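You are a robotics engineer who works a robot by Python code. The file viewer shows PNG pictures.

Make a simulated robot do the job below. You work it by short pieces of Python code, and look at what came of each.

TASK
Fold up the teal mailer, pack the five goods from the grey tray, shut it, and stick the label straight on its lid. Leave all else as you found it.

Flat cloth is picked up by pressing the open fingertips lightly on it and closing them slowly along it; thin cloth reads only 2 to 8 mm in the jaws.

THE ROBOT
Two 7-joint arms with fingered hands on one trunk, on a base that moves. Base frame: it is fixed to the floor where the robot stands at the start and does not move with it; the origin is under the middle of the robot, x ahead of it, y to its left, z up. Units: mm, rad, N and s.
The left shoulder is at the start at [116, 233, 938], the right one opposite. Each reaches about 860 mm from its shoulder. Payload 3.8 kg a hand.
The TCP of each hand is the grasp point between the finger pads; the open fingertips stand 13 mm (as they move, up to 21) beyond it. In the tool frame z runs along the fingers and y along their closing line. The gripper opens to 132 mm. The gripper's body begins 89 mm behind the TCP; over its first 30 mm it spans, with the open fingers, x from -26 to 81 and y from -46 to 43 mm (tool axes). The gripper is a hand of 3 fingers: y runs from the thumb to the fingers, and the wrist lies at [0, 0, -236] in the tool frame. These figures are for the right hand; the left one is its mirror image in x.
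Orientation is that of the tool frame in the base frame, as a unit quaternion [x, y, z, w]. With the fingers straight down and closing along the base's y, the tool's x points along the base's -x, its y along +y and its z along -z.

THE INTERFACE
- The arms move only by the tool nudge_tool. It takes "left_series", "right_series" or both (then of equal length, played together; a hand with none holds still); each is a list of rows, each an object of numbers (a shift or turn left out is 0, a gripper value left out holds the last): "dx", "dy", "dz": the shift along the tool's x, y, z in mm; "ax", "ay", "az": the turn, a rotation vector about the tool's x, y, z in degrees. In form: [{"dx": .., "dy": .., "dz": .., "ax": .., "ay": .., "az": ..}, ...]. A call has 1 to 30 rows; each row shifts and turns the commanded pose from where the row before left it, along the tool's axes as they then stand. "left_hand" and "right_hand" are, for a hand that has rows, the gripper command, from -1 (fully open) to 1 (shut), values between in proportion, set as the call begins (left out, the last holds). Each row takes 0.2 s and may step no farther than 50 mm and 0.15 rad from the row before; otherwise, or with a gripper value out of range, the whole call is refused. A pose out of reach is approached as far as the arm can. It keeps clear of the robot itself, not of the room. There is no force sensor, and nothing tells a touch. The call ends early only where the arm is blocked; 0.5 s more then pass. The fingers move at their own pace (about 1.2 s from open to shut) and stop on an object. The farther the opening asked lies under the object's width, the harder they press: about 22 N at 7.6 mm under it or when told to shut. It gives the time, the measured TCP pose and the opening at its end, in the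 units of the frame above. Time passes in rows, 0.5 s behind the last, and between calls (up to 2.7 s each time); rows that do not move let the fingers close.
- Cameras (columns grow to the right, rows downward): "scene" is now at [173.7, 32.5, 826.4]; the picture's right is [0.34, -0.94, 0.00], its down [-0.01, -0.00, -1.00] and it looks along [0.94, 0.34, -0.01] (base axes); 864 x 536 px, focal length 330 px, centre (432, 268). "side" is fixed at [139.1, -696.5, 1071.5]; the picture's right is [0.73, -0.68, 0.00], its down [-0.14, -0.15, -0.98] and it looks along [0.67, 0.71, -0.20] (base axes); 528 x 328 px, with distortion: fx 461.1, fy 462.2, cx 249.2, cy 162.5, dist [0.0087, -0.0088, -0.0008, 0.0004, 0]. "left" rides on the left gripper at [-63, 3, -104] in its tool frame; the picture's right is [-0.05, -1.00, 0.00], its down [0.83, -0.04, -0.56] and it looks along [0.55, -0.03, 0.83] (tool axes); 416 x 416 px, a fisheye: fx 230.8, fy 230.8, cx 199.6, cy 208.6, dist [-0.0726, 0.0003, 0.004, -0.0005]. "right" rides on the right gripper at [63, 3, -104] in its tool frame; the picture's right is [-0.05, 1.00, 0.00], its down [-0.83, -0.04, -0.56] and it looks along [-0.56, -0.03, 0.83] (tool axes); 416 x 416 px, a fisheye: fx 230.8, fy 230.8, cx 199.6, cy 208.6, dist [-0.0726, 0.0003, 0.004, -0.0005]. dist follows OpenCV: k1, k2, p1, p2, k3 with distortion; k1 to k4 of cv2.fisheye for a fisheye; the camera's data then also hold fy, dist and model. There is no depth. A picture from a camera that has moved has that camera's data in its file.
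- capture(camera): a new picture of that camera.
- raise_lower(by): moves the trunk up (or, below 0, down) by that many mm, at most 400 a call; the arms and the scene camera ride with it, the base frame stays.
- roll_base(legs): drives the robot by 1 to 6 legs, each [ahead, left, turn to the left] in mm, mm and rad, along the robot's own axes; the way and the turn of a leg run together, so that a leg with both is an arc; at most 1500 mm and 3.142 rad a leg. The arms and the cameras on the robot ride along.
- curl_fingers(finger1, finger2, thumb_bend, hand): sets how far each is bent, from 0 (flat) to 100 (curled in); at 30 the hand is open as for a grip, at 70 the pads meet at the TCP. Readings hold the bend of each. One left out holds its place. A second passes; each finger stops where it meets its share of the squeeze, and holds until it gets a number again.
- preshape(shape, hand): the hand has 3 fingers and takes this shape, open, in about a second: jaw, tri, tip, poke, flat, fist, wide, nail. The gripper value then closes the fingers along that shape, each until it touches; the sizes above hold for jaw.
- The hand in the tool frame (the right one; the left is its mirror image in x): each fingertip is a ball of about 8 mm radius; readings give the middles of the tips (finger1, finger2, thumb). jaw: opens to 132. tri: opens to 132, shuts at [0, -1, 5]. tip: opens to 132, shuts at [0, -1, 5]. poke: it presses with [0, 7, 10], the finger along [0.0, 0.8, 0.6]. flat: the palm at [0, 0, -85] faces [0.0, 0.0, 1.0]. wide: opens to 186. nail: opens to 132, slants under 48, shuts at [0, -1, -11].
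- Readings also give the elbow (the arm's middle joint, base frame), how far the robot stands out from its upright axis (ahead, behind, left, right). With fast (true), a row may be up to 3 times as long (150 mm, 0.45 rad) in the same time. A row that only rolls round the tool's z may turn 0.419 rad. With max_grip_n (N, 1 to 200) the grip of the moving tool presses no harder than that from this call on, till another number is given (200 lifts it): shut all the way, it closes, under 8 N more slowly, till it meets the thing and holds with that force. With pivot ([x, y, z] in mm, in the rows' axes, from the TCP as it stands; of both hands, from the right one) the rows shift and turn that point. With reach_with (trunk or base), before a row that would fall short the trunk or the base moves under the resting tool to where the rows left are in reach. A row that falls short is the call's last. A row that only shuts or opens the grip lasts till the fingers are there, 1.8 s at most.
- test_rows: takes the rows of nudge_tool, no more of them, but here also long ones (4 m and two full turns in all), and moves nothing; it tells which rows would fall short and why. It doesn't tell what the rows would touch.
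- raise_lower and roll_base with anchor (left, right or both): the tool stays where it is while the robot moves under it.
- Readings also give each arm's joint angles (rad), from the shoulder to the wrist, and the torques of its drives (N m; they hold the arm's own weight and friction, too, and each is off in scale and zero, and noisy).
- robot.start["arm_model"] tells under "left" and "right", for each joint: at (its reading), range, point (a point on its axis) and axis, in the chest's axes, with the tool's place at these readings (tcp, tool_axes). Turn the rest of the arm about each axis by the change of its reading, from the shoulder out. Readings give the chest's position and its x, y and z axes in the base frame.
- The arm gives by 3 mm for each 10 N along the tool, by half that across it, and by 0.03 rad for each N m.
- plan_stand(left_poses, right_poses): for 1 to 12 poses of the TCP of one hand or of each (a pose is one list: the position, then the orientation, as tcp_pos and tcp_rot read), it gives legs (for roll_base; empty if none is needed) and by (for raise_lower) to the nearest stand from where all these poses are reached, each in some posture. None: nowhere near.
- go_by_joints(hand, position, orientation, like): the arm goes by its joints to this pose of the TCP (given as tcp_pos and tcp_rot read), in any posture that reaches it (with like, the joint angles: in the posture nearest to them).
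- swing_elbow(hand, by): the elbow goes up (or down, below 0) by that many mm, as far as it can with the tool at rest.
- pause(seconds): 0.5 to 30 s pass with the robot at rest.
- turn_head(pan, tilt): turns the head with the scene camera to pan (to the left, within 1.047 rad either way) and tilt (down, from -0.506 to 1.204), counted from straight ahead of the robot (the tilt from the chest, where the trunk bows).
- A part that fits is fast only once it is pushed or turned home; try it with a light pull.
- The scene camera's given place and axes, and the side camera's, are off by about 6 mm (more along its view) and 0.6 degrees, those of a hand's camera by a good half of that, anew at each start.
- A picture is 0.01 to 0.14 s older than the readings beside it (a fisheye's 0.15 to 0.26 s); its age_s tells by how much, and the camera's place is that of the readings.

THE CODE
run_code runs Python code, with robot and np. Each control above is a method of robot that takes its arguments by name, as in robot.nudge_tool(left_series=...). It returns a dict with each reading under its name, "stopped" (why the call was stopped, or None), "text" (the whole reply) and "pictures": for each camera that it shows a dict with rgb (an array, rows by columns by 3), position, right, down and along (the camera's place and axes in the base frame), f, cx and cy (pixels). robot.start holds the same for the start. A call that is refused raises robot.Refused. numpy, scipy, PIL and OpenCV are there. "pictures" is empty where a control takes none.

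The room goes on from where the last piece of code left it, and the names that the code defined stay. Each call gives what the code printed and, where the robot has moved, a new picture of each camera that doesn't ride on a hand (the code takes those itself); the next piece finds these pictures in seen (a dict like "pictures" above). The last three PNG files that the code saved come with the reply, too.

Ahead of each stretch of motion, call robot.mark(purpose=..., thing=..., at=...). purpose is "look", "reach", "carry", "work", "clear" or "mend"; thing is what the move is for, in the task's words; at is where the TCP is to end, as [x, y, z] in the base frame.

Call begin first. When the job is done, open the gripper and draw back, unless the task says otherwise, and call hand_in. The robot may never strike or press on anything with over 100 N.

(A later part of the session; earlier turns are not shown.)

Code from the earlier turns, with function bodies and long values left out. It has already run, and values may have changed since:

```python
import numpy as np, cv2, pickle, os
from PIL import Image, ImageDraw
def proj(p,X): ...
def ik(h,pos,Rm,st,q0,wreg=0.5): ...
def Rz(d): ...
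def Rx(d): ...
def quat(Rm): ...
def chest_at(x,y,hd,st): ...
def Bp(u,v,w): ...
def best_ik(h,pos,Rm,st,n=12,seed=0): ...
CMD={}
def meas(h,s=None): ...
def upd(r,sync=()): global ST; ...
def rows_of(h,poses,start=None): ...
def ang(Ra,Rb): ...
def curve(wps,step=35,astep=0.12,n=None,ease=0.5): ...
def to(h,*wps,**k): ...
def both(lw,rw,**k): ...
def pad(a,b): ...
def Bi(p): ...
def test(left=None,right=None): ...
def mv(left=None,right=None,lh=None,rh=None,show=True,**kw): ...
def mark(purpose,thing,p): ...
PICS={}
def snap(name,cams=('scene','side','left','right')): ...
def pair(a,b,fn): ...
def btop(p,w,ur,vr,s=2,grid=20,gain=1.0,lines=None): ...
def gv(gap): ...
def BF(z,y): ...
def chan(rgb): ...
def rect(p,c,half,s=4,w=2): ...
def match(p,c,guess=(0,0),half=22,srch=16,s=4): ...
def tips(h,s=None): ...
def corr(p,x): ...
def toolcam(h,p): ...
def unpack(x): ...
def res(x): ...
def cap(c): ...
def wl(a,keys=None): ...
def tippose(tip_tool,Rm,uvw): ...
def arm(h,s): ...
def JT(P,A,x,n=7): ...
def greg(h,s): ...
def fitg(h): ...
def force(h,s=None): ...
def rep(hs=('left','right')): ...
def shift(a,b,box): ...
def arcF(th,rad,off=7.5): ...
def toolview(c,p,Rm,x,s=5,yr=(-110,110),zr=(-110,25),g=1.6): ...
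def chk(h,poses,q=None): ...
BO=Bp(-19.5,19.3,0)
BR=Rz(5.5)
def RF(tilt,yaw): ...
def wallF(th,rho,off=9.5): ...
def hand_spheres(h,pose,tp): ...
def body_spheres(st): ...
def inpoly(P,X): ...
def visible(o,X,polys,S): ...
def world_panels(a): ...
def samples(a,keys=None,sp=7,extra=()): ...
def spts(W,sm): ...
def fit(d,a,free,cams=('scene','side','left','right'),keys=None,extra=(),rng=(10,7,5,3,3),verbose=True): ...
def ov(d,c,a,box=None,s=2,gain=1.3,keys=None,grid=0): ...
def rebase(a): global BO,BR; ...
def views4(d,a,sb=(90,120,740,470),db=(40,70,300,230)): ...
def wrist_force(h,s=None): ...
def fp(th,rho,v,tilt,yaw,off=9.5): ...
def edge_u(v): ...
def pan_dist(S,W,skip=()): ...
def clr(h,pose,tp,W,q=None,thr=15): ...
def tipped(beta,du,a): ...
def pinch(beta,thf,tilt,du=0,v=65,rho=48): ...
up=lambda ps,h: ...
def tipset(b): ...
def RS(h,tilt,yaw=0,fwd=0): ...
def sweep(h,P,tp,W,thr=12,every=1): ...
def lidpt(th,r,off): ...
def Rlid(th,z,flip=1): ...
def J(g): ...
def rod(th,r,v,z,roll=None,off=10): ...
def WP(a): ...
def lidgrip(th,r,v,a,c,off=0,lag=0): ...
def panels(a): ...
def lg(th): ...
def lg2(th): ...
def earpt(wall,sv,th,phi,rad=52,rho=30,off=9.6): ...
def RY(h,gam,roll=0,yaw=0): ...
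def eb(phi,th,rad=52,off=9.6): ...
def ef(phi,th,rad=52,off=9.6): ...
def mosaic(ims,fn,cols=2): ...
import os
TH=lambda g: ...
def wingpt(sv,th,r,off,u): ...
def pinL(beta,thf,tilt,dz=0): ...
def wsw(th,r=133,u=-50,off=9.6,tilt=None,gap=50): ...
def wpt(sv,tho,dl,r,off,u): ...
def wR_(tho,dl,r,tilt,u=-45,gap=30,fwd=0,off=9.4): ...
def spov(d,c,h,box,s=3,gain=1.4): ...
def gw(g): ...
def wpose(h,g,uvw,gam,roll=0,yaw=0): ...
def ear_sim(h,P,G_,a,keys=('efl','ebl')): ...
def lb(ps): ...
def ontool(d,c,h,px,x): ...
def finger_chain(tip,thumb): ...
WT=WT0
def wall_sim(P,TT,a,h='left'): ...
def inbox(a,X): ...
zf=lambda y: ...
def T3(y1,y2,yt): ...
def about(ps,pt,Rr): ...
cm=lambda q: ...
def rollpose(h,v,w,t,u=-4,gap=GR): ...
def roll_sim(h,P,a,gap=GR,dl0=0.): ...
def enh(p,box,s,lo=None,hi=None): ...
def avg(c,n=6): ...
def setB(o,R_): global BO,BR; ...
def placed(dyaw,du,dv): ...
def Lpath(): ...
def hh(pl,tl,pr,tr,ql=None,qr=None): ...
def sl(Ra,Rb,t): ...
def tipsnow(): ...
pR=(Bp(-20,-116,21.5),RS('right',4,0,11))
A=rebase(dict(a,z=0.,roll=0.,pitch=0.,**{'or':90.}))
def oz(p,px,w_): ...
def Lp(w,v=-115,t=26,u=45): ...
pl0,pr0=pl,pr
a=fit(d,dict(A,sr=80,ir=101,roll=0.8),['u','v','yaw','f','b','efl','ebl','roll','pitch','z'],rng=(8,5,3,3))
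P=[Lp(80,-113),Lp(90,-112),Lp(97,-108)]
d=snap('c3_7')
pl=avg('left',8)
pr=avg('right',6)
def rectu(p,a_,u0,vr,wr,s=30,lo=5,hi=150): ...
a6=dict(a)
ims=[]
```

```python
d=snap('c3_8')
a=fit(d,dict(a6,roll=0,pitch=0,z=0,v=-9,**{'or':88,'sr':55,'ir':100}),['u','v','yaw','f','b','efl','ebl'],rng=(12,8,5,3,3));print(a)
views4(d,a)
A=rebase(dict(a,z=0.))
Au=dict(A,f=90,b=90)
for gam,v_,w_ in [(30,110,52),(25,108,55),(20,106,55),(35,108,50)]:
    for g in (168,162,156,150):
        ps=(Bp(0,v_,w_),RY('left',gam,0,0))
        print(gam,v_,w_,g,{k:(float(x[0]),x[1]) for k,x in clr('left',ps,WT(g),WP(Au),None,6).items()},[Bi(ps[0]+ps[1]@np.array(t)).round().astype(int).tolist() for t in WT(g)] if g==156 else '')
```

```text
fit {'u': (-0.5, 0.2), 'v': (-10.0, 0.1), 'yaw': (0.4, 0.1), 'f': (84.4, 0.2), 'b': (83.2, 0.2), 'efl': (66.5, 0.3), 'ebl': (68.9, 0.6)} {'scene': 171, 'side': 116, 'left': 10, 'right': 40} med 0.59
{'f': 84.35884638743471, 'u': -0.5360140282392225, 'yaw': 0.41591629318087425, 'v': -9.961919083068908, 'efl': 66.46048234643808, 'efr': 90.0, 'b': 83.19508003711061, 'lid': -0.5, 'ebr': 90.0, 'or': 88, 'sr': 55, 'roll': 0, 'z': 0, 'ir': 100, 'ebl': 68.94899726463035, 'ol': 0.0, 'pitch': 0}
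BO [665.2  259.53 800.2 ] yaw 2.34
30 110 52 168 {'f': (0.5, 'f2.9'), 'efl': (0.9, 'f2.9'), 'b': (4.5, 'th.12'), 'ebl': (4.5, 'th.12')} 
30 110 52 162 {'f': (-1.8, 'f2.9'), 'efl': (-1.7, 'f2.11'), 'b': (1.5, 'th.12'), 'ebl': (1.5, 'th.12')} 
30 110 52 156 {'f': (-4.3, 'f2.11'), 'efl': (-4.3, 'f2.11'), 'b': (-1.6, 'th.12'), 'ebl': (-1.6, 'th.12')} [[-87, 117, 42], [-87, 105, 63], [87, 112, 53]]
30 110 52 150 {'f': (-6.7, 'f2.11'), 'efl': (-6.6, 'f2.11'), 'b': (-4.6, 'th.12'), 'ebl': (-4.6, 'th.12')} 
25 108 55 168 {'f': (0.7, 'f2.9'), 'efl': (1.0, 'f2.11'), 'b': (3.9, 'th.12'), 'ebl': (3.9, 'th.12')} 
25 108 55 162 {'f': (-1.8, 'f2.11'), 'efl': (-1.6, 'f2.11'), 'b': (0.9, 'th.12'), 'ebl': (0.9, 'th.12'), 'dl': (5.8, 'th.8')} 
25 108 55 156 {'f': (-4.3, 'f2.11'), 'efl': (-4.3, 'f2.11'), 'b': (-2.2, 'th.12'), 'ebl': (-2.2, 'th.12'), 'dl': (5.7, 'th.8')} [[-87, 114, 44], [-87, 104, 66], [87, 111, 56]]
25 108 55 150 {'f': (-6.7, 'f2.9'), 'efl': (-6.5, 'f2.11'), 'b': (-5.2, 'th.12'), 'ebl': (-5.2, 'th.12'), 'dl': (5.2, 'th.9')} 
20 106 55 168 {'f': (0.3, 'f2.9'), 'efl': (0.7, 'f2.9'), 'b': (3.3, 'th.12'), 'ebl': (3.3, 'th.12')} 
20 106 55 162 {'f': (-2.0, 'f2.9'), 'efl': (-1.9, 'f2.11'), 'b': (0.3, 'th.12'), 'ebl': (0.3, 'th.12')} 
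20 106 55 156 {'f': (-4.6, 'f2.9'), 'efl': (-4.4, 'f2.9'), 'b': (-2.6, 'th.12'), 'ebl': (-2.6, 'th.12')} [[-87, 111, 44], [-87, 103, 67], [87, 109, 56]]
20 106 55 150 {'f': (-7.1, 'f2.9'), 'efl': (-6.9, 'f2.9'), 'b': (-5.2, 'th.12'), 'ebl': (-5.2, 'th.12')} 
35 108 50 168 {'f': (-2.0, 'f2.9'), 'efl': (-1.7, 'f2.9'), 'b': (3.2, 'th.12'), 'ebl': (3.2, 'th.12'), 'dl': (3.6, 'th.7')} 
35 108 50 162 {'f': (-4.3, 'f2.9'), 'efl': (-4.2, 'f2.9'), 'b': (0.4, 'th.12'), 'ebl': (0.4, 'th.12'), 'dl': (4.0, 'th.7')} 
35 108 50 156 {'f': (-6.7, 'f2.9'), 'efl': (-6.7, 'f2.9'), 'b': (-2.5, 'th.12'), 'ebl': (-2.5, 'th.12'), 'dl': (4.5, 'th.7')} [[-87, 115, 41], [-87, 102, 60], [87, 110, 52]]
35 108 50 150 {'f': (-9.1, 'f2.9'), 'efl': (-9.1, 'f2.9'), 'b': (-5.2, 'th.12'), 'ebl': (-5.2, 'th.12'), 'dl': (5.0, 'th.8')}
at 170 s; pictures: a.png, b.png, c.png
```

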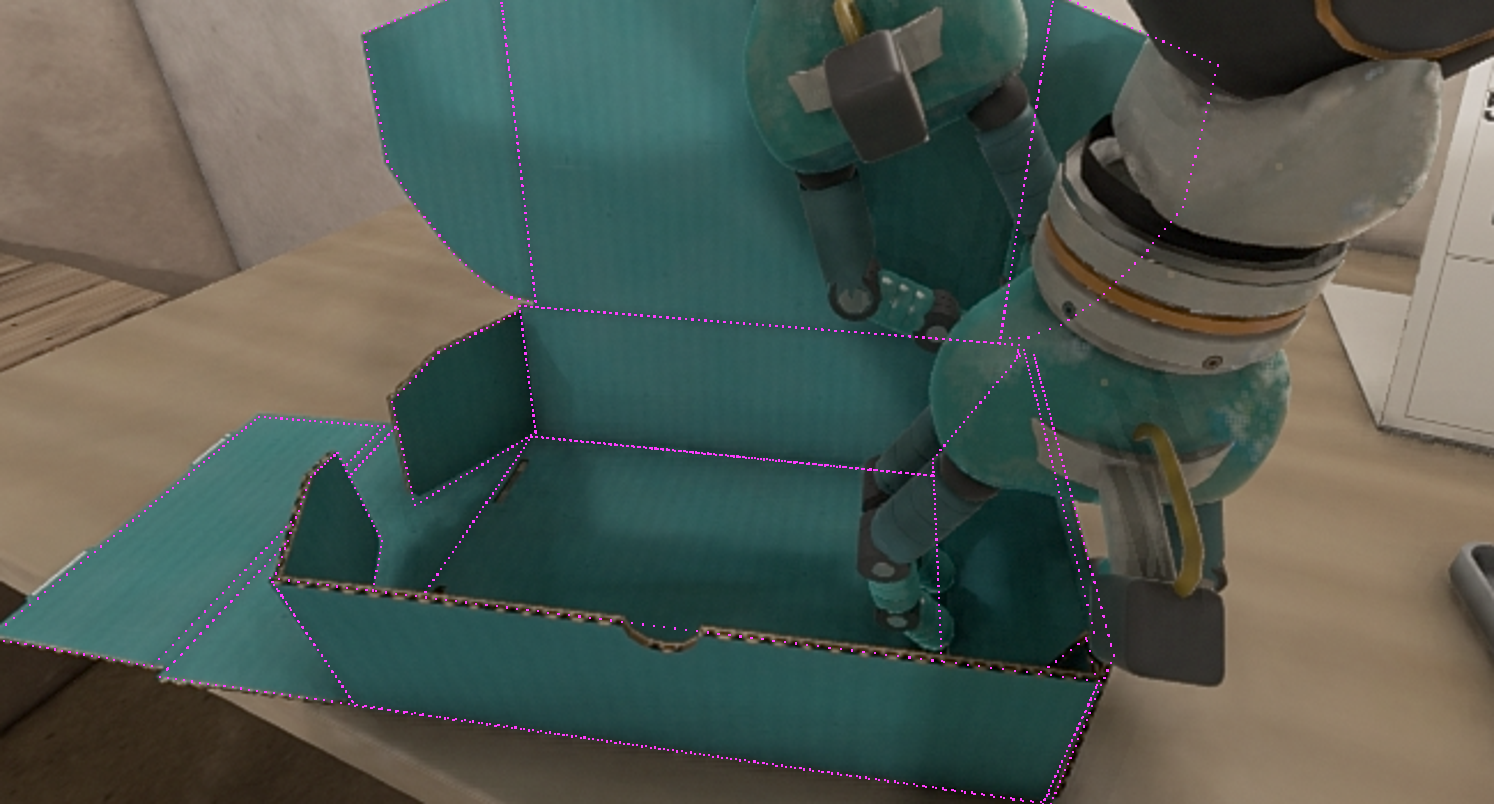

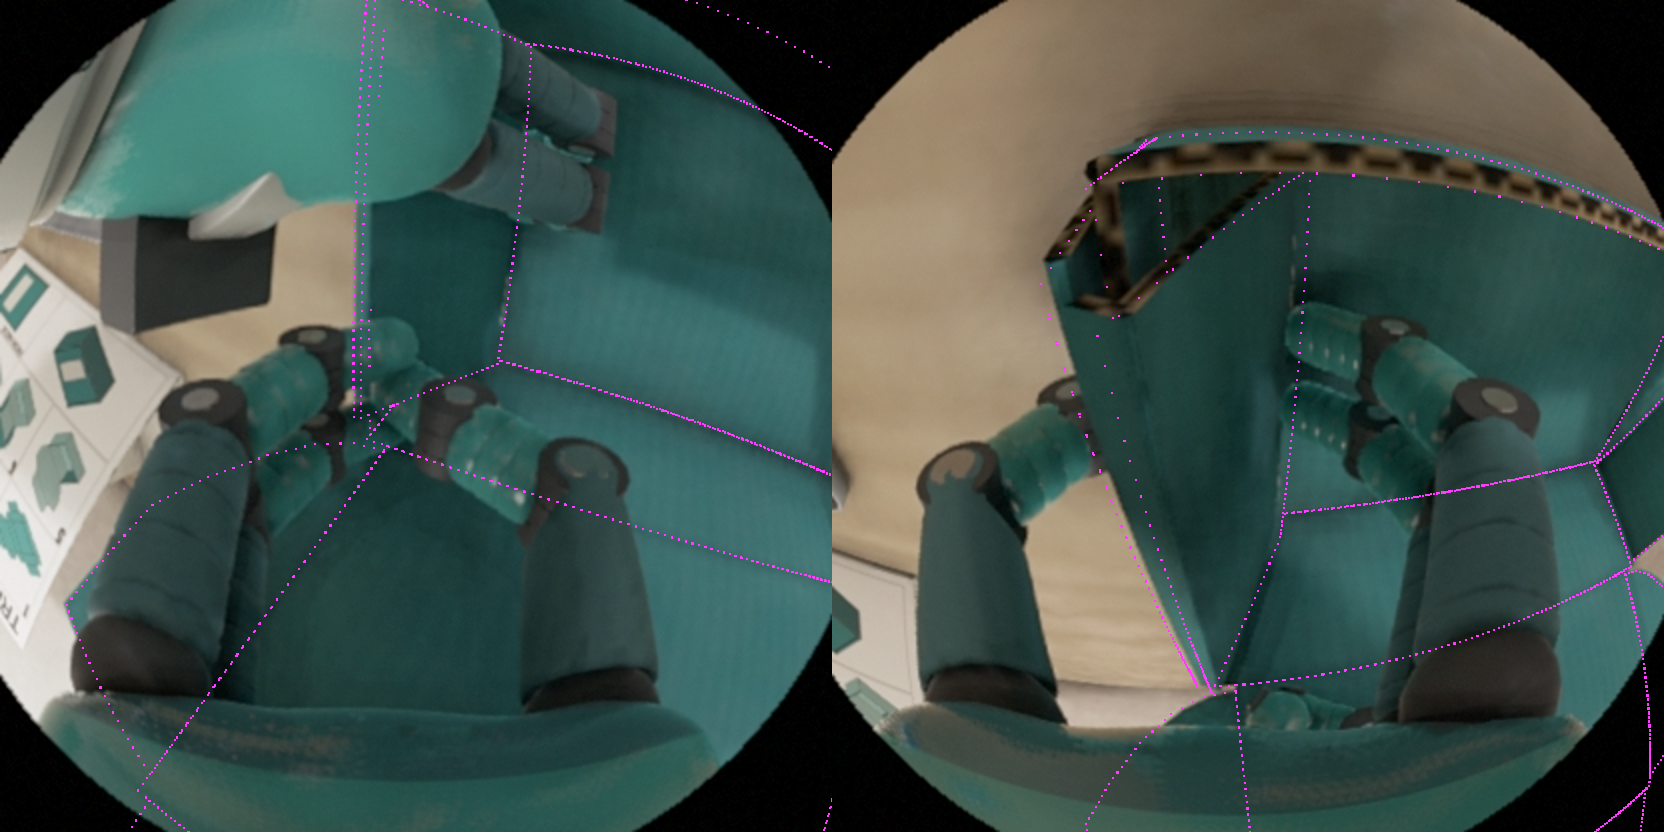

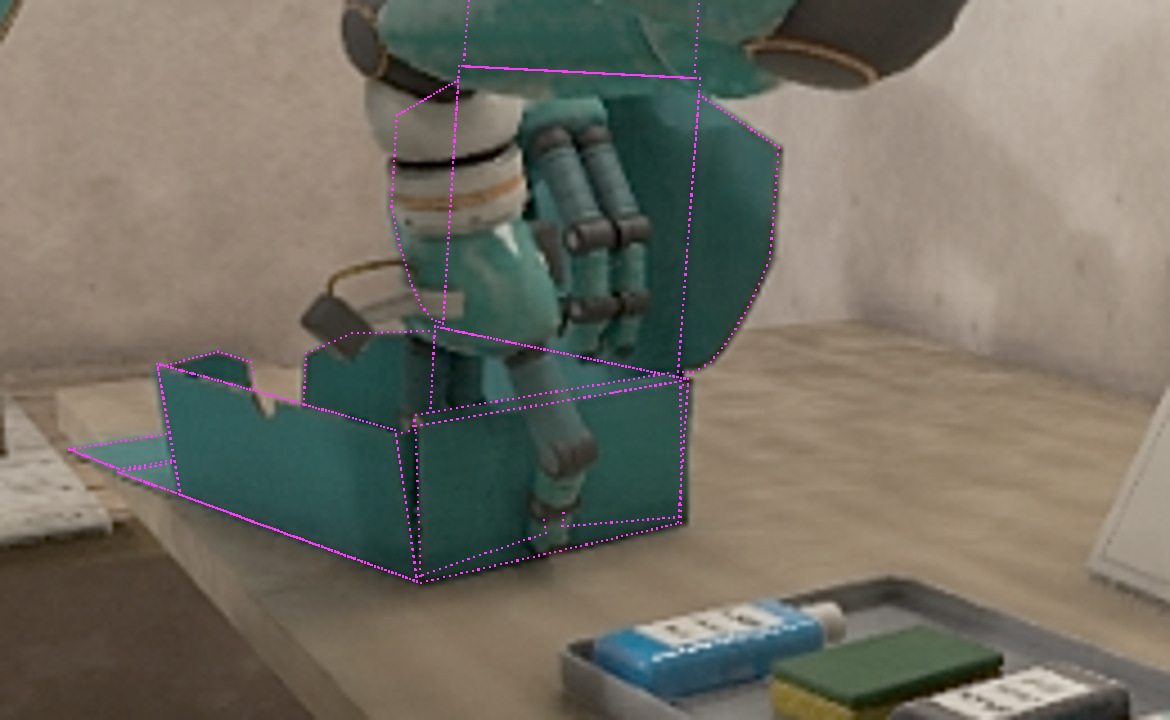

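```python
ims=[]
for k in ['c2_24','c2_25','s81','c3_0','c3_1']:
    ims.append(enh(PICS[k]['left'],(140,222,186,292),9,8,100))
mosaic(ims,'a.png',cols=5)
for k in ['c3_0','c3_1']:
    g_=PICS[k]['left']['rgb'].astype(float)
    print(k)
    for xs in [(156,161),(165,173)]:
        print(xs,'G',g_[229:243,xs[0]:xs[1],1].mean(1).round().astype(int),'R',g_[229:243,xs[0]:xs[1],0].mean(1).round().astype(int))
    print('top',g_[276:286,162:174,0].mean(1).round().astype(int))
```

```text
c3_0
(156, 161) G [50 46 43 40 36 32 25 14  8  8 11 13 13 13] R [26 23 21 20 18 16 11  4  0  1  2  2  2  2]
(165, 173) G [54 50 46 43 39 31 24 19 19 20 22 23 23 23] R [27 25 23 22 20 15 10  7  5  4  5  5  4  4]
top [ 12  12  13  13  15  33  82 135 166 169]
c3_1
(156, 161) G [40 35 32 29 29 24 17 10 11 18 23 25 26 27] R [20 17 15 14 14 11  5  0  0  3  6  6  6  6]
(165, 173) G [44 40 36 33 30 25 30 43 36 27 26 28 29 30] R [21 19 17 16 15 12 19 29 20  8  5  6  6  6]
top [ 12  13  14  15  17  47 111 162 175 173]
at 170 s; pictures: none, as the robot has not moved
```

View /tmp/a.png

```text
The path /tmp/a.png does not exist. Please provide a valid path.
```

```python
ims=[enh(PICS[k]['left'],(140,222,186,292),9,8,100) for k in ['c2_24','c3_0','c3_1']]
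print([i.size for i in ims],os.getcwd())
im=Image.new('RGB',(414*3,630))
for i,x in enumerate(ims): im.paste(x,(414*i,0))
im.save('b.png')
```

```text
[(414, 630), (414, 630), (414, 630)] /workdir/runs/start0
at 170 s; pictures: b.png
```

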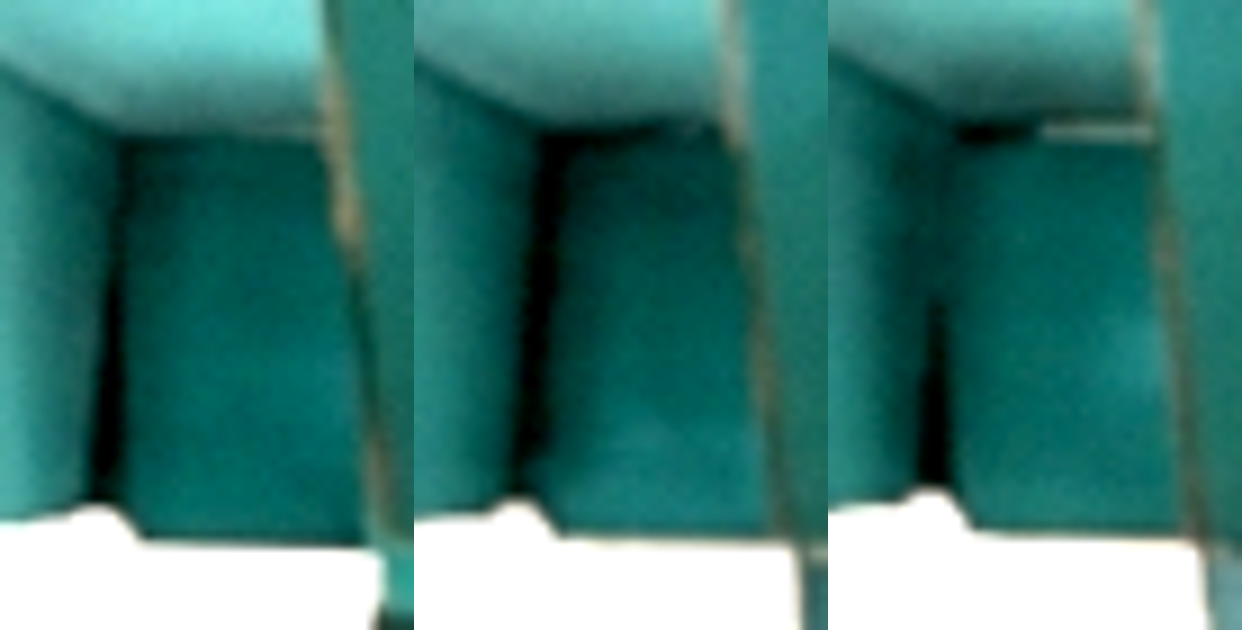

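```python
Bsave=(BO.copy(),BR.copy())
setB([674.57,270.25,800.2],Rz(6.0))
im1=btop(PICS['c3_0']['left'],2.4,(55,90),(180,215),s=22,grid=5,gain=1.6)
setB(*Bsave)
im2=btop(avg('scene'),2.4,(-90,-55),(180,215),s=22,grid=5,gain=1.8)
pair(im1,im2,'a.png')
btop(avg('scene'),2.4,(-90,90),(100,290),s=5,grid=10,gain=1.8).save('b.png')
```

```text
at 170 s; pictures: a.png, b.png
```

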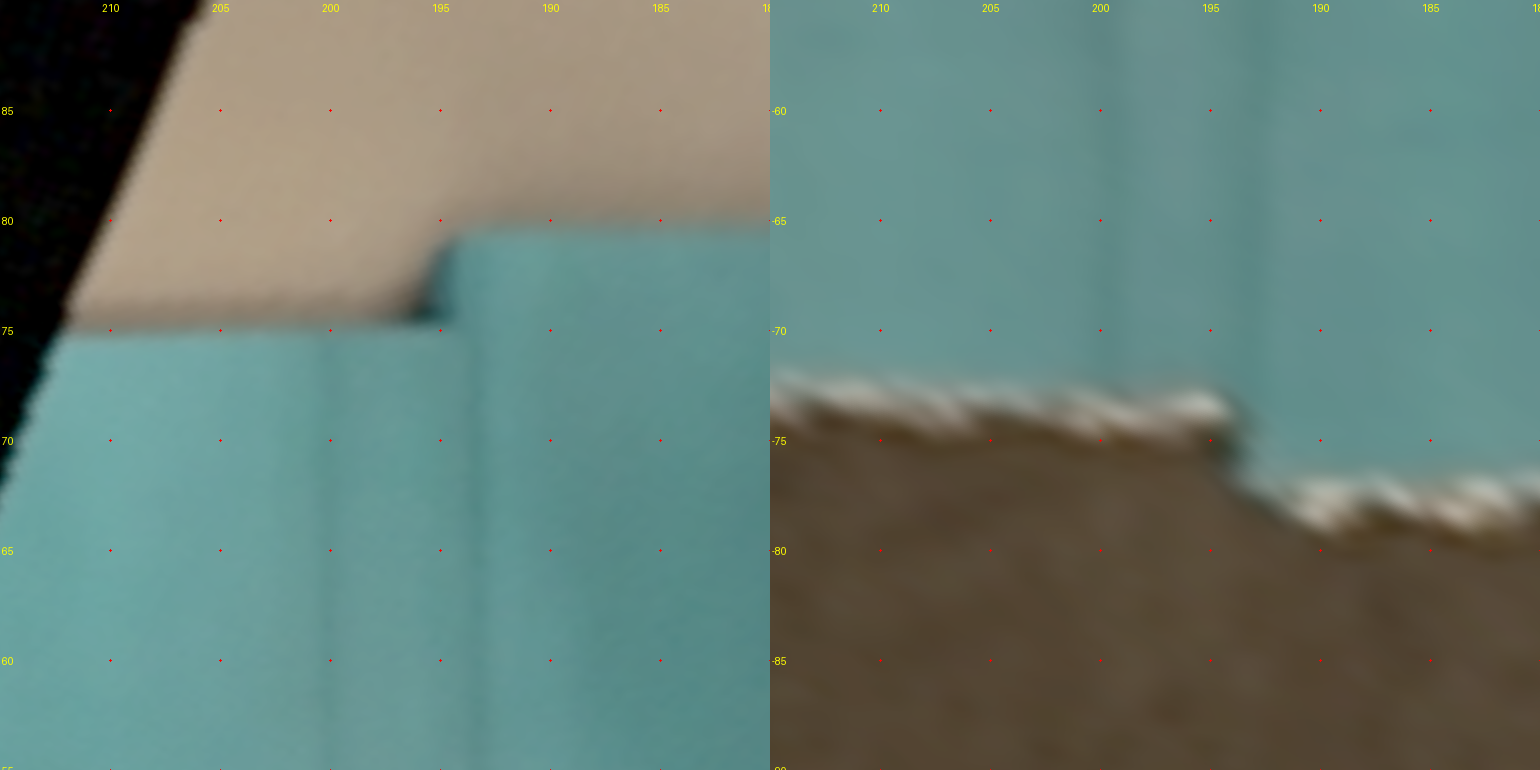

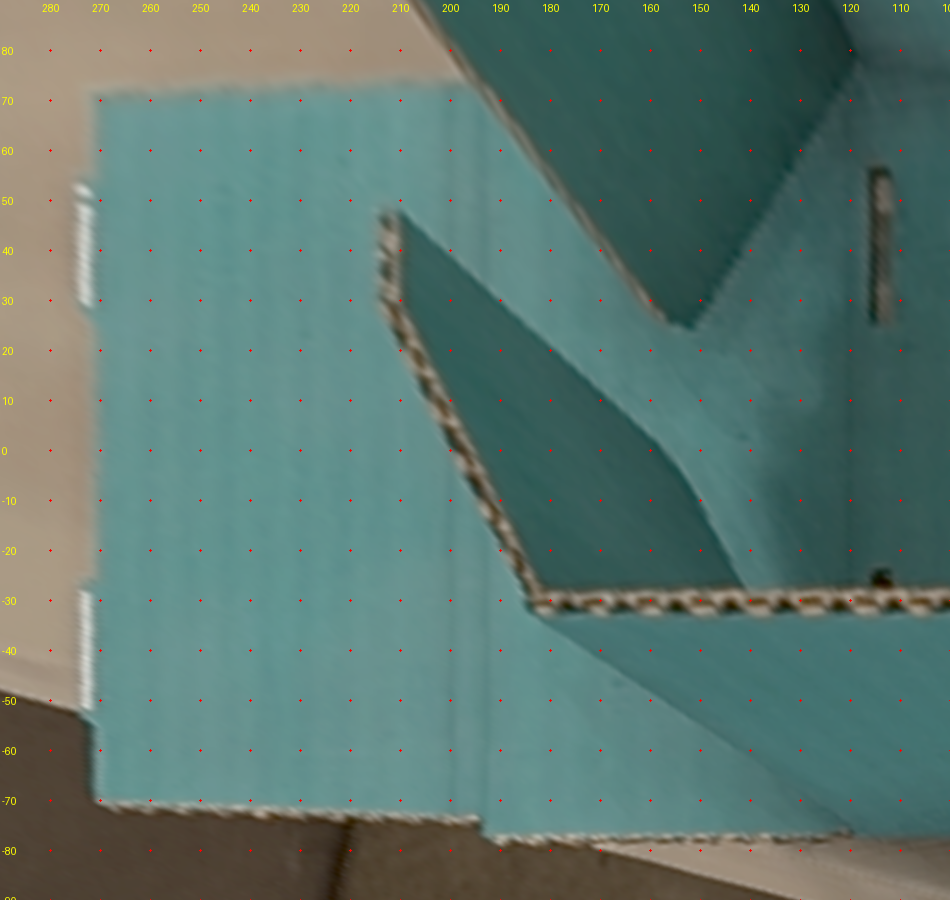

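```python
for gam,v_,w_ in [(22,102,48),(22,98,48),(26,102,46),(18,100,50)]:
    for g,aa_ in ((186,A),(178,A),(172,Au),(166,Au),(160,Au)):
        ps=(Bp(-1,v_,w_),RY('left',gam,0,0))
        print(gam,v_,w_,g,{k:(float(x[0]),x[1]) for k,x in clr('left',ps,WT(g),WP(aa_),None,9).items() if k not in('efl','ebl')},[Bi(ps[0]+ps[1]@np.array(t)).round().astype(int).tolist() for t in WT(g)] if g in(186,166) else '')
    chk('left',curve([CMD['left'],(Bp(-20,150,130),sl(CMD['left'][1],ps[1],0.6)),ps]))
```

```text
22 102 48 186 {'f': (0.4, 'f2.9'), 'b': (4.4, 'th.12'), 'il': (8.7, 'body10')} [[-103, 118, 41], [-103, 109, 64], [101, 117, 54]]
22 102 48 178 {'f': (-2.7, 'f2.9'), 'b': (-0.2, 'th.12'), 'il': (8.7, 'body10')} 
22 102 48 172 {'f': (0.1, 'f2.9'), 'b': (2.5, 'th.11'), 'il': (8.7, 'body10')} 
22 102 48 166 {'f': (-2.2, 'f2.9'), 'b': (-0.3, 'th.11'), 'il': (8.7, 'body10')} [[-93, 111, 38], [-93, 102, 61], [91, 108, 51]]
22 102 48 160 {'f': (-4.5, 'f2.9'), 'b': (-3.0, 'th.11'), 'il': (8.7, 'body10')} 
left q [ 0.91  1.14 -1.23  1.52 -0.39  0.91 -0.34] maxerr 0.0 margin 0.47 j 4 elbow [ 413.  685. 1084.] wrist [651. 580. 937.]
22 98 48 186 {'f': (-2.1, 'f2.9'), 'b': (2.0, 'th.11'), 'dl': (8.9, 'th.9'), 'il': (8.7, 'body10')} [[-103, 114, 41], [-103, 105, 64], [101, 113, 54]]
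22 98 48 178 {'f': (-5.2, 'f2.9'), 'b': (-2.3, 'th.11'), 'dl': (8.6, 'th.9'), 'il': (8.7, 'body10')} 
22 98 48 172 {'f': (-2.2, 'f2.8'), 'b': (-0.0, 'th.9'), 'il': (8.7, 'body10')} 
22 98 48 166 {'f': (-4.2, 'f2.8'), 'b': (-2.6, 'th.9'), 'il': (8.7, 'body10')} [[-93, 107, 38], [-93, 98, 61], [91, 104, 51]]
22 98 48 160 {'f': (-6.0, 'f2.8'), 'b': (-5.1, 'th.9'), 'il': (8.7, 'body10')} 
left q [ 0.91  1.13 -1.23  1.52 -0.39  0.9  -0.33] maxerr 0.0 margin 0.47 j 4 elbow [ 414.  684. 1083.] wrist [651. 576. 937.]
26 102 46 186 {'f': (-0.7, 'f2.9'), 'b': (4.0, 'th.12')} [[-103, 118, 41], [-103, 108, 62], [101, 117, 53]]
26 102 46 178 {'f': (-3.8, 'f2.9'), 'b': (-0.4, 'th.12')} 
26 102 46 172 {'f': (-0.4, 'f2.9'), 'b': (2.2, 'th.11')} 
26 102 46 166 {'f': (-2.6, 'f2.9'), 'b': (-0.6, 'th.11')} [[-93, 111, 37], [-93, 101, 59], [91, 108, 49]]
26 102 46 160 {'f': (-4.6, 'f2.9'), 'b': (-3.3, 'th.11')} 
left q [ 0.96  1.16 -1.28  1.56 -0.44  0.86 -0.28] maxerr 0.0 margin 0.47 j 4 elbow [ 417.  687. 1097.] wrist [651. 574. 950.]
18 100 50 186 {'f': (0.0, 'f2.9'), 'b': (3.6, 'th.12'), 'il': (2.1, 'body10'), 'table': (4.7, 'body10')} [[-103, 115, 42], [-103, 108, 65], [101, 115, 55]]
18 100 50 178 {'f': (-3.1, 'f2.9'), 'b': (-0.8, 'th.12'), 'il': (2.1, 'body10'), 'table': (4.7, 'body10')} 
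18 100 50 172 {'f': (-0.1, 'f2.9'), 'b': (1.8, 'th.11'), 'il': (2.1, 'body10'), 'table': (4.7, 'body10')} 
18 100 50 166 {'f': (-2.4, 'f2.9'), 'b': (-1.0, 'th.11'), 'il': (2.1, 'body10'), 'table': (4.7, 'body10')} [[-93, 108, 40], [-93, 100, 63], [91, 106, 52]]
18 100 50 160 {'f': (-4.6, 'f2.9'), 'b': (-3.6, 'th.11'), 'il': (2.1, 'body10'), 'table': (4.7, 'body10')} 
left q [ 0.86  1.11 -1.18  1.48 -0.35  0.96 -0.38] maxerr 0.0 margin 0.46 j 4 elbow [ 409.  682. 1070.] wrist [651. 584. 923.]
at 170 s; pictures: none, as the robot has not moved
```

```python
Rs=RY('left',24,0,0);Rc0=CMD['left'][1]
strad=lb((Bp(-2.5,103,47),Rs))
wps=[CMD['left'],(Bp(22,-45,135),sl(Rc0,Rs,0.17)),(Bp(-15,55,145),sl(Rc0,Rs,0.48)),(Bp(-27,140,112),sl(Rc0,Rs,0.8)),(Bp(-18,158,74),sl(Rc0,Rs,0.96)),lb((Bp(-3.5,138,56),Rs)),strad]
PL=curve(wps,astep=0.14,step=40);print(len(PL))
q=np.array(ST['left_joint angles']);qr=np.array(ST['right_joint angles'])
for i,ps in enumerate(PL):
    q,e=ik('left',ps[0],ps[1],ST,q,0.5);g=min(186,(i+1)*30)
    tp=WT(g) if g>130 else J(g)
    print(i,Bi(ps[0]).round(),{k:(float(v[0]),v[1]) for k,v in clr('left',ps,tp,WP(A),q,13).items()},hh(ps,tp,CMD['right'],ST['right_fingertips'],q,qr)[0])
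```

```text
17
0 [ 39. -86. 108.] {} 6.1
1 [ 33. -71. 121.] {} -0.6
2 [ 25. -54. 132.] {} -3.2
3 [ 17. -33. 137.] {} -4.7
4 [  7. -10. 141.] {} 4.4
5 [ -3.  15. 143.] {} 25.1
6 [-11.  40. 145.] {} 55.8
7 [-17.  64. 145.] {} 88.6
8 [-21.  89. 140.] {} 125.5
9 [-25. 112. 130.] {} 156.3
10 [-27. 131. 119.] {} 183.5
11 [-27. 144. 108.] {} 202.9
12 [-23. 154.  91.] {} 212.7
13 [-18. 158.  74.] {} 218.0
14 [ -3. 142.  56.] {} 200.7
15 [ -0. 123.  48.] {'il': (12.9, 'body10')} 182.3
16 [ -0. 104.  45.] {'f': (0.7, 'f2.9'), 'efl': (0.7, 'f2.9'), 'b': (5.8, 'th.12'), 'ebl': (5.8, 'th.12'), 'il': (9.7, 'body10'), 'table': (12.3, 'body10')} 164.0
at 170 s; pictures: none, as the robot has not moved
```

```python
wps=[CMD['left'],(Bp(40,-35,128),sl(Rc0,Rs,0.06)),(Bp(8,52,147),sl(Rc0,Rs,0.33)),(Bp(-24,128,130),sl(Rc0,Rs,0.68)),(Bp(-20,158,78),sl(Rc0,Rs,0.94)),lb((Bp(-3.5,138,57),Rs)),strad]
PL=curve(wps,astep=0.14,step=40);print(len(PL))
q=np.array(ST['left_joint angles']);ok=True
for i,ps in enumerate(PL):
    q,e=ik('left',ps[0],ps[1],ST,q,0.5);g=min(186,(i+1)*30)
    tp=WT(g) if g>130 else J(g)
    c_={k:(float(v[0]),v[1]) for k,v in clr('left',ps,tp,WP(A),q,13).items()};h_=hh(ps,tp,CMD['right'],ST['right_fingertips'],q,qr)[0]
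    print(i,Bi(ps[0]).round(),c_,h_)
    if h_<8 or (i<len(PL)-2 and c_ and min(v[0] for v in c_.values())<5): ok=False
if ok:
    mark('mend','front and back walls of the mailer (hold them upright so the tabs can drop)',strad[0])
    r=mv(PL[:-2],None,lh=-1,max_grip_n=14)
    d=snap('c3_9');a=fit(d,A,['u','v','yaw','f','b','efl','ebl']);views4(d,a)
```

```text
18
0 [ 44. -80. 107.] {'lid': (11.2, 'body12')} 13.6
1 [ 43. -59. 118.] {} 15.4
2 [ 40. -36. 128.] {} 19.3
3 [ 35. -13. 134.] {} 21.6
4 [ 27.  10. 141.] {} 24.7
5 [ 16.  33. 145.] {} 43.5
6 [  7.  55. 147.] {} 62.4
7 [ -3.  75. 146.] {} 87.1
8 [-13.  94. 142.] {} 116.1
9 [-20. 111. 137.] {} 144.4
10 [-24. 126. 131.] {} 167.4
11 [-23. 138. 123.] {} 187.5
12 [-23. 149. 108.] {} 204.7
13 [-21. 156.  92.] {} 212.6
14 [-19. 158.  76.] {} 216.8
15 [ -3. 142.  57.] {} 199.9
16 [ -0. 123.  48.] {} 182.4
17 [ -0. 104.  45.] {'f': (0.7, 'f2.9'), 'efl': (0.7, 'f2.9'), 'b': (5.8, 'th.12'), 'ebl': (5.8, 'th.12'), 'il': (9.7, 'body10'), 'table': (12.3, 'body10')} 164.0
t 174.7 stopped: None chest [242.2, 175.0, 1178.0]
left box [ -4.8 141.1  56.6] err [-2.2 -0.8 -0.3] fkerr [-2.5 -0.3  1.3] rot [-0.2 -0.6  0.5] F [ 0.5 -0.8 -0.9] gap 184.9 wide [3.0, 3.0, 0.0]
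   tips [[-106.0, 154.6, 50.6], [-106.9, 145.8, 72.1], [96.8, 156.4, 63.6]] tool [[-11.6, 101.0, -11.5], [11.6, 102.0, -12.3], [0.7, -101.8, -15.2]] q [0.869, 1.22, -1.168, 1.531, -0.415, 0.962, -0.312]
right box [ -15.6 -109.5   19.7] err [-1.5 -1.6 -1.8] fkerr [-1.2  0.7 -1.3] rot [-0.  -0.   0.2] F [-0.7  0.   0.6] gap 25.1 jaw [62.0, 63.0, 62.0]
   tips [[-27.5, -88.0, 12.9], [-3.4, -89.2, 17.2], [-14.4, -131.8, 15.3]] tool [[12.7, 21.3, 5.9], [-11.8, 19.7, 6.2], [0.0, -22.6, 2.9]] q [1.236, 0.731, -1.297, 2.004, 1.011, -1.429, -0.003]
fit {'u': (0.3, 0.2), 'v': (2.2, 0.2), 'yaw': (-0.1, 0.1), 'f': (84.4, 0.2), 'b': (82.9, 0.1), 'efl': (66.5, 0.3), 'ebl': (65.1, 0.4)} {'scene': 176, 'side': 117, 'left': 105, 'right': 31} med 0.67
at 175 s; pictures: scene, side, a.png, b.png, c.png
```

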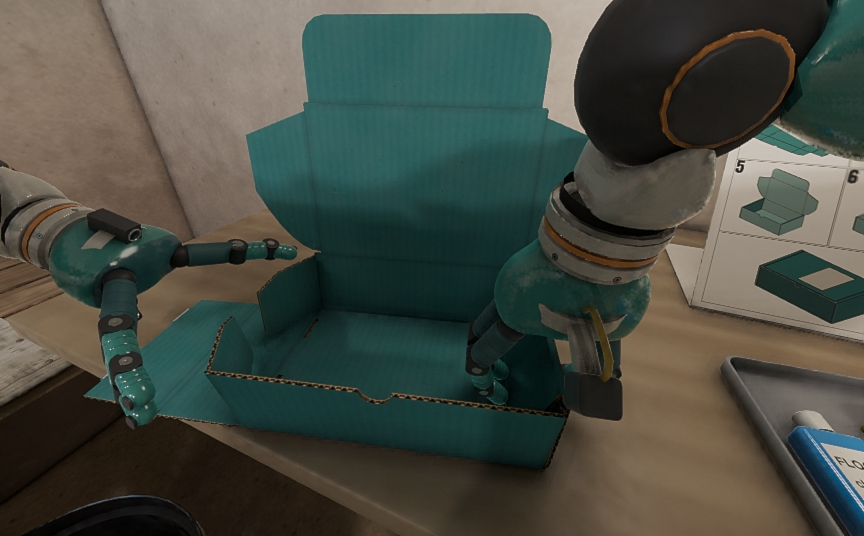

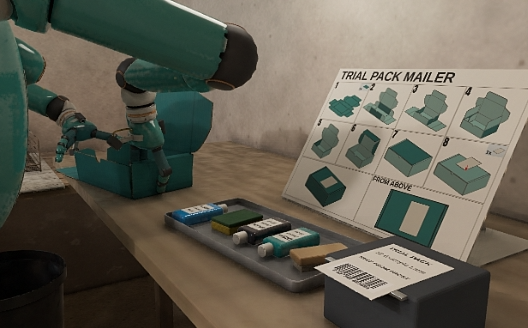

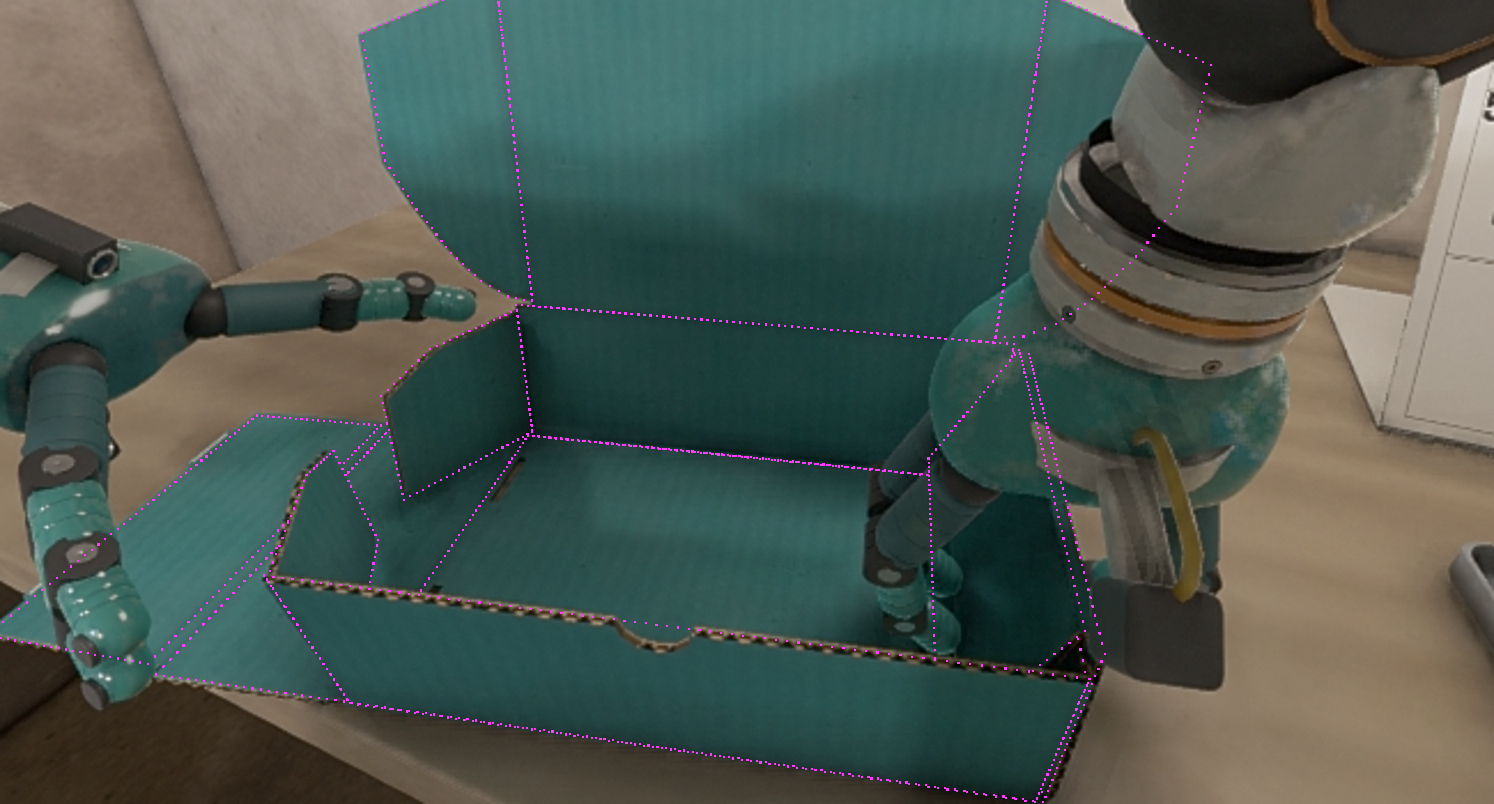

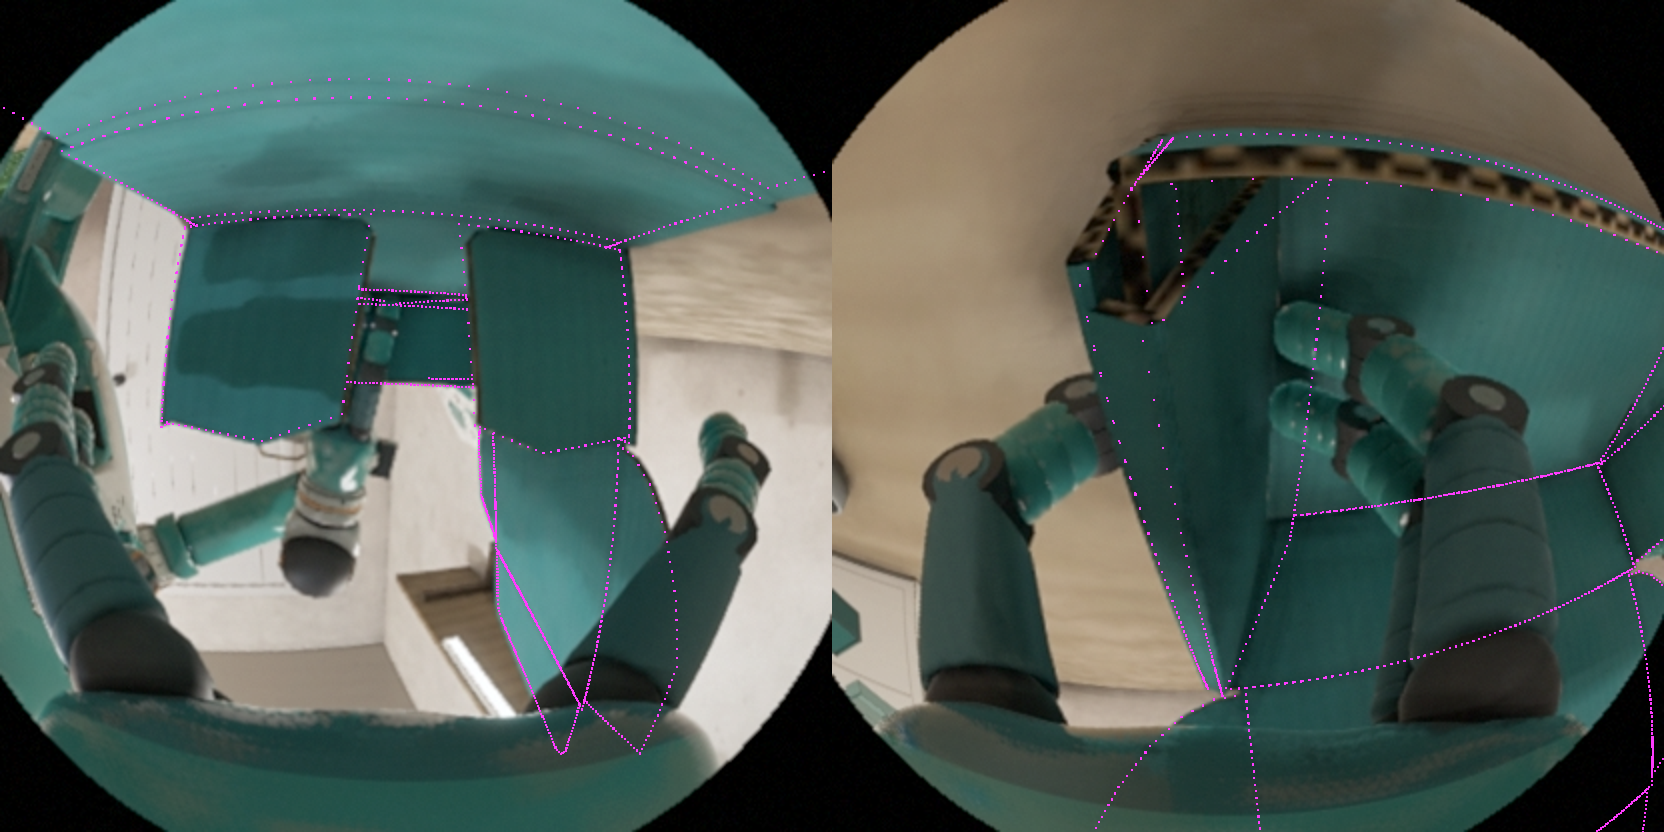

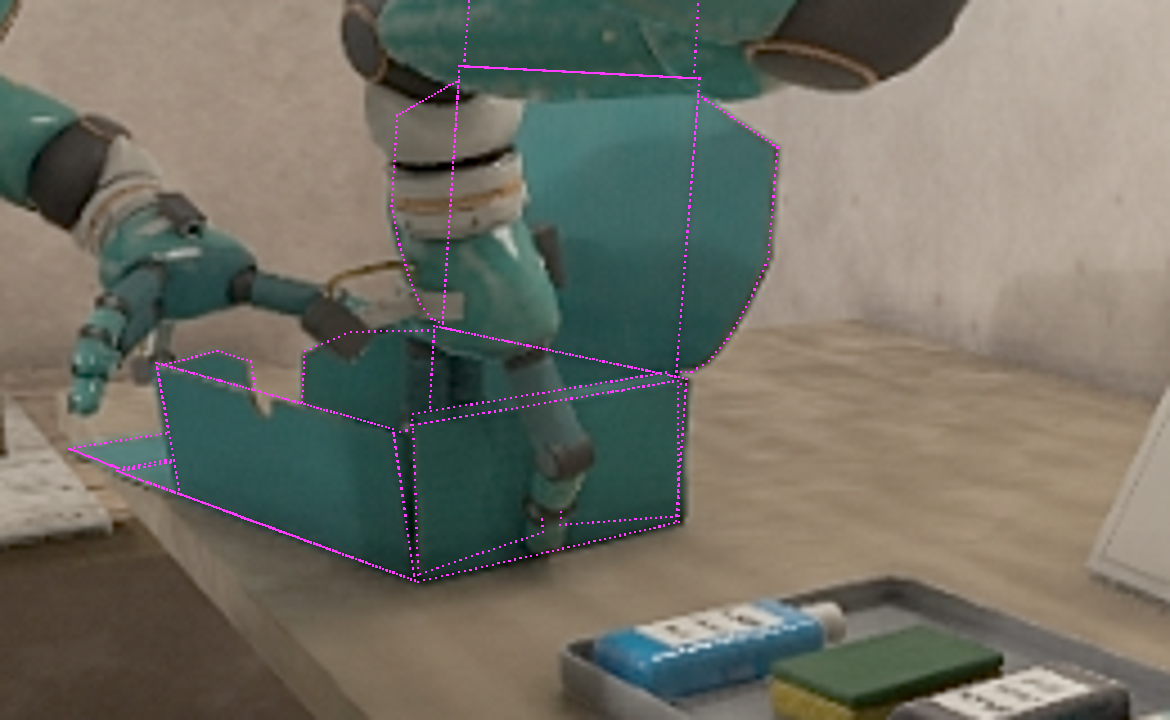

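```python
A=rebase(dict(a,z=0.))
bl=meas('left')[0]-CMD['left'][0]
Rs=RY('left',24,0,0)
strad=(Bp(-2,103,47)-bl,Rs)
r=mv(curve([CMD['left'],strad],n=3),None,show=False)
r=mv([strad]*4,None,lh=gw(146))
d=snap('c3_10');a=fit(d,dict(A,f=88,b=87),['u','v','yaw','f','b','efl','ebl','roll','pitch','z']);views4(d,a)
```

```text
BO [665.46 261.7  800.2 ] yaw 2.24
t 177.2 stopped: None chest [242.0, 175.1, 1178.1]
left box [ -1.6 104.8  49.6] err [-1.7  1.1  2.3] fkerr [-0.8  1.2  2.9] rot [ 0.1 -0.6  0.9] F [1.  2.2 0.9] gap 160.5 wide [22.0, 21.0, 9.0]
   tips [[-83.6, 108.8, 38.1], [-86.1, 100.3, 61.2], [84.6, 108.6, 51.3]] tool [[-11.8, 82.1, -0.4], [12.7, 84.5, -2.1], [-0.3, -86.2, -2.6]] q [0.89, 1.159, -1.185, 1.555, -0.456, 0.881, -0.279]
right box [ -15.9 -111.9   19.9] err [-1.7 -1.8 -1.6] fkerr [-0.8 -0.1 -1.1] rot [-0.2 -0.   0.2] F [-0.8 -1.5  0.8] gap 25.7 jaw [62.0, 63.0, 62.0]
   tips [[-27.3, -90.0, 14.5], [-3.8, -91.6, 17.4], [-13.8, -135.0, 13.4]] tool [[11.8, 21.8, 4.7], [-11.8, 19.7, 6.2], [-0.5, -23.6, 5.2]] q [1.236, 0.733, -1.297, 2.004, 1.011, -1.429, -0.003]
fit {'u': (0.8, 0.2), 'v': (-2.5, 0.2), 'yaw': (0.3, 0.1), 'f': (91.0, 0.2), 'b': (91.4, 0.1), 'efl': (66.2, 0.3), 'ebl': (65.2, 0.3), 'roll': (0.5, 0.1), 'pitch': (-0.7, 0.1), 'z': (-2.0, 0.2)} {'scene': 154, 'side': 133, 'left': 101, 'right': 40} med 0.61
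at 177 s; pictures: scene, side, a.png, b.png, c.png
```

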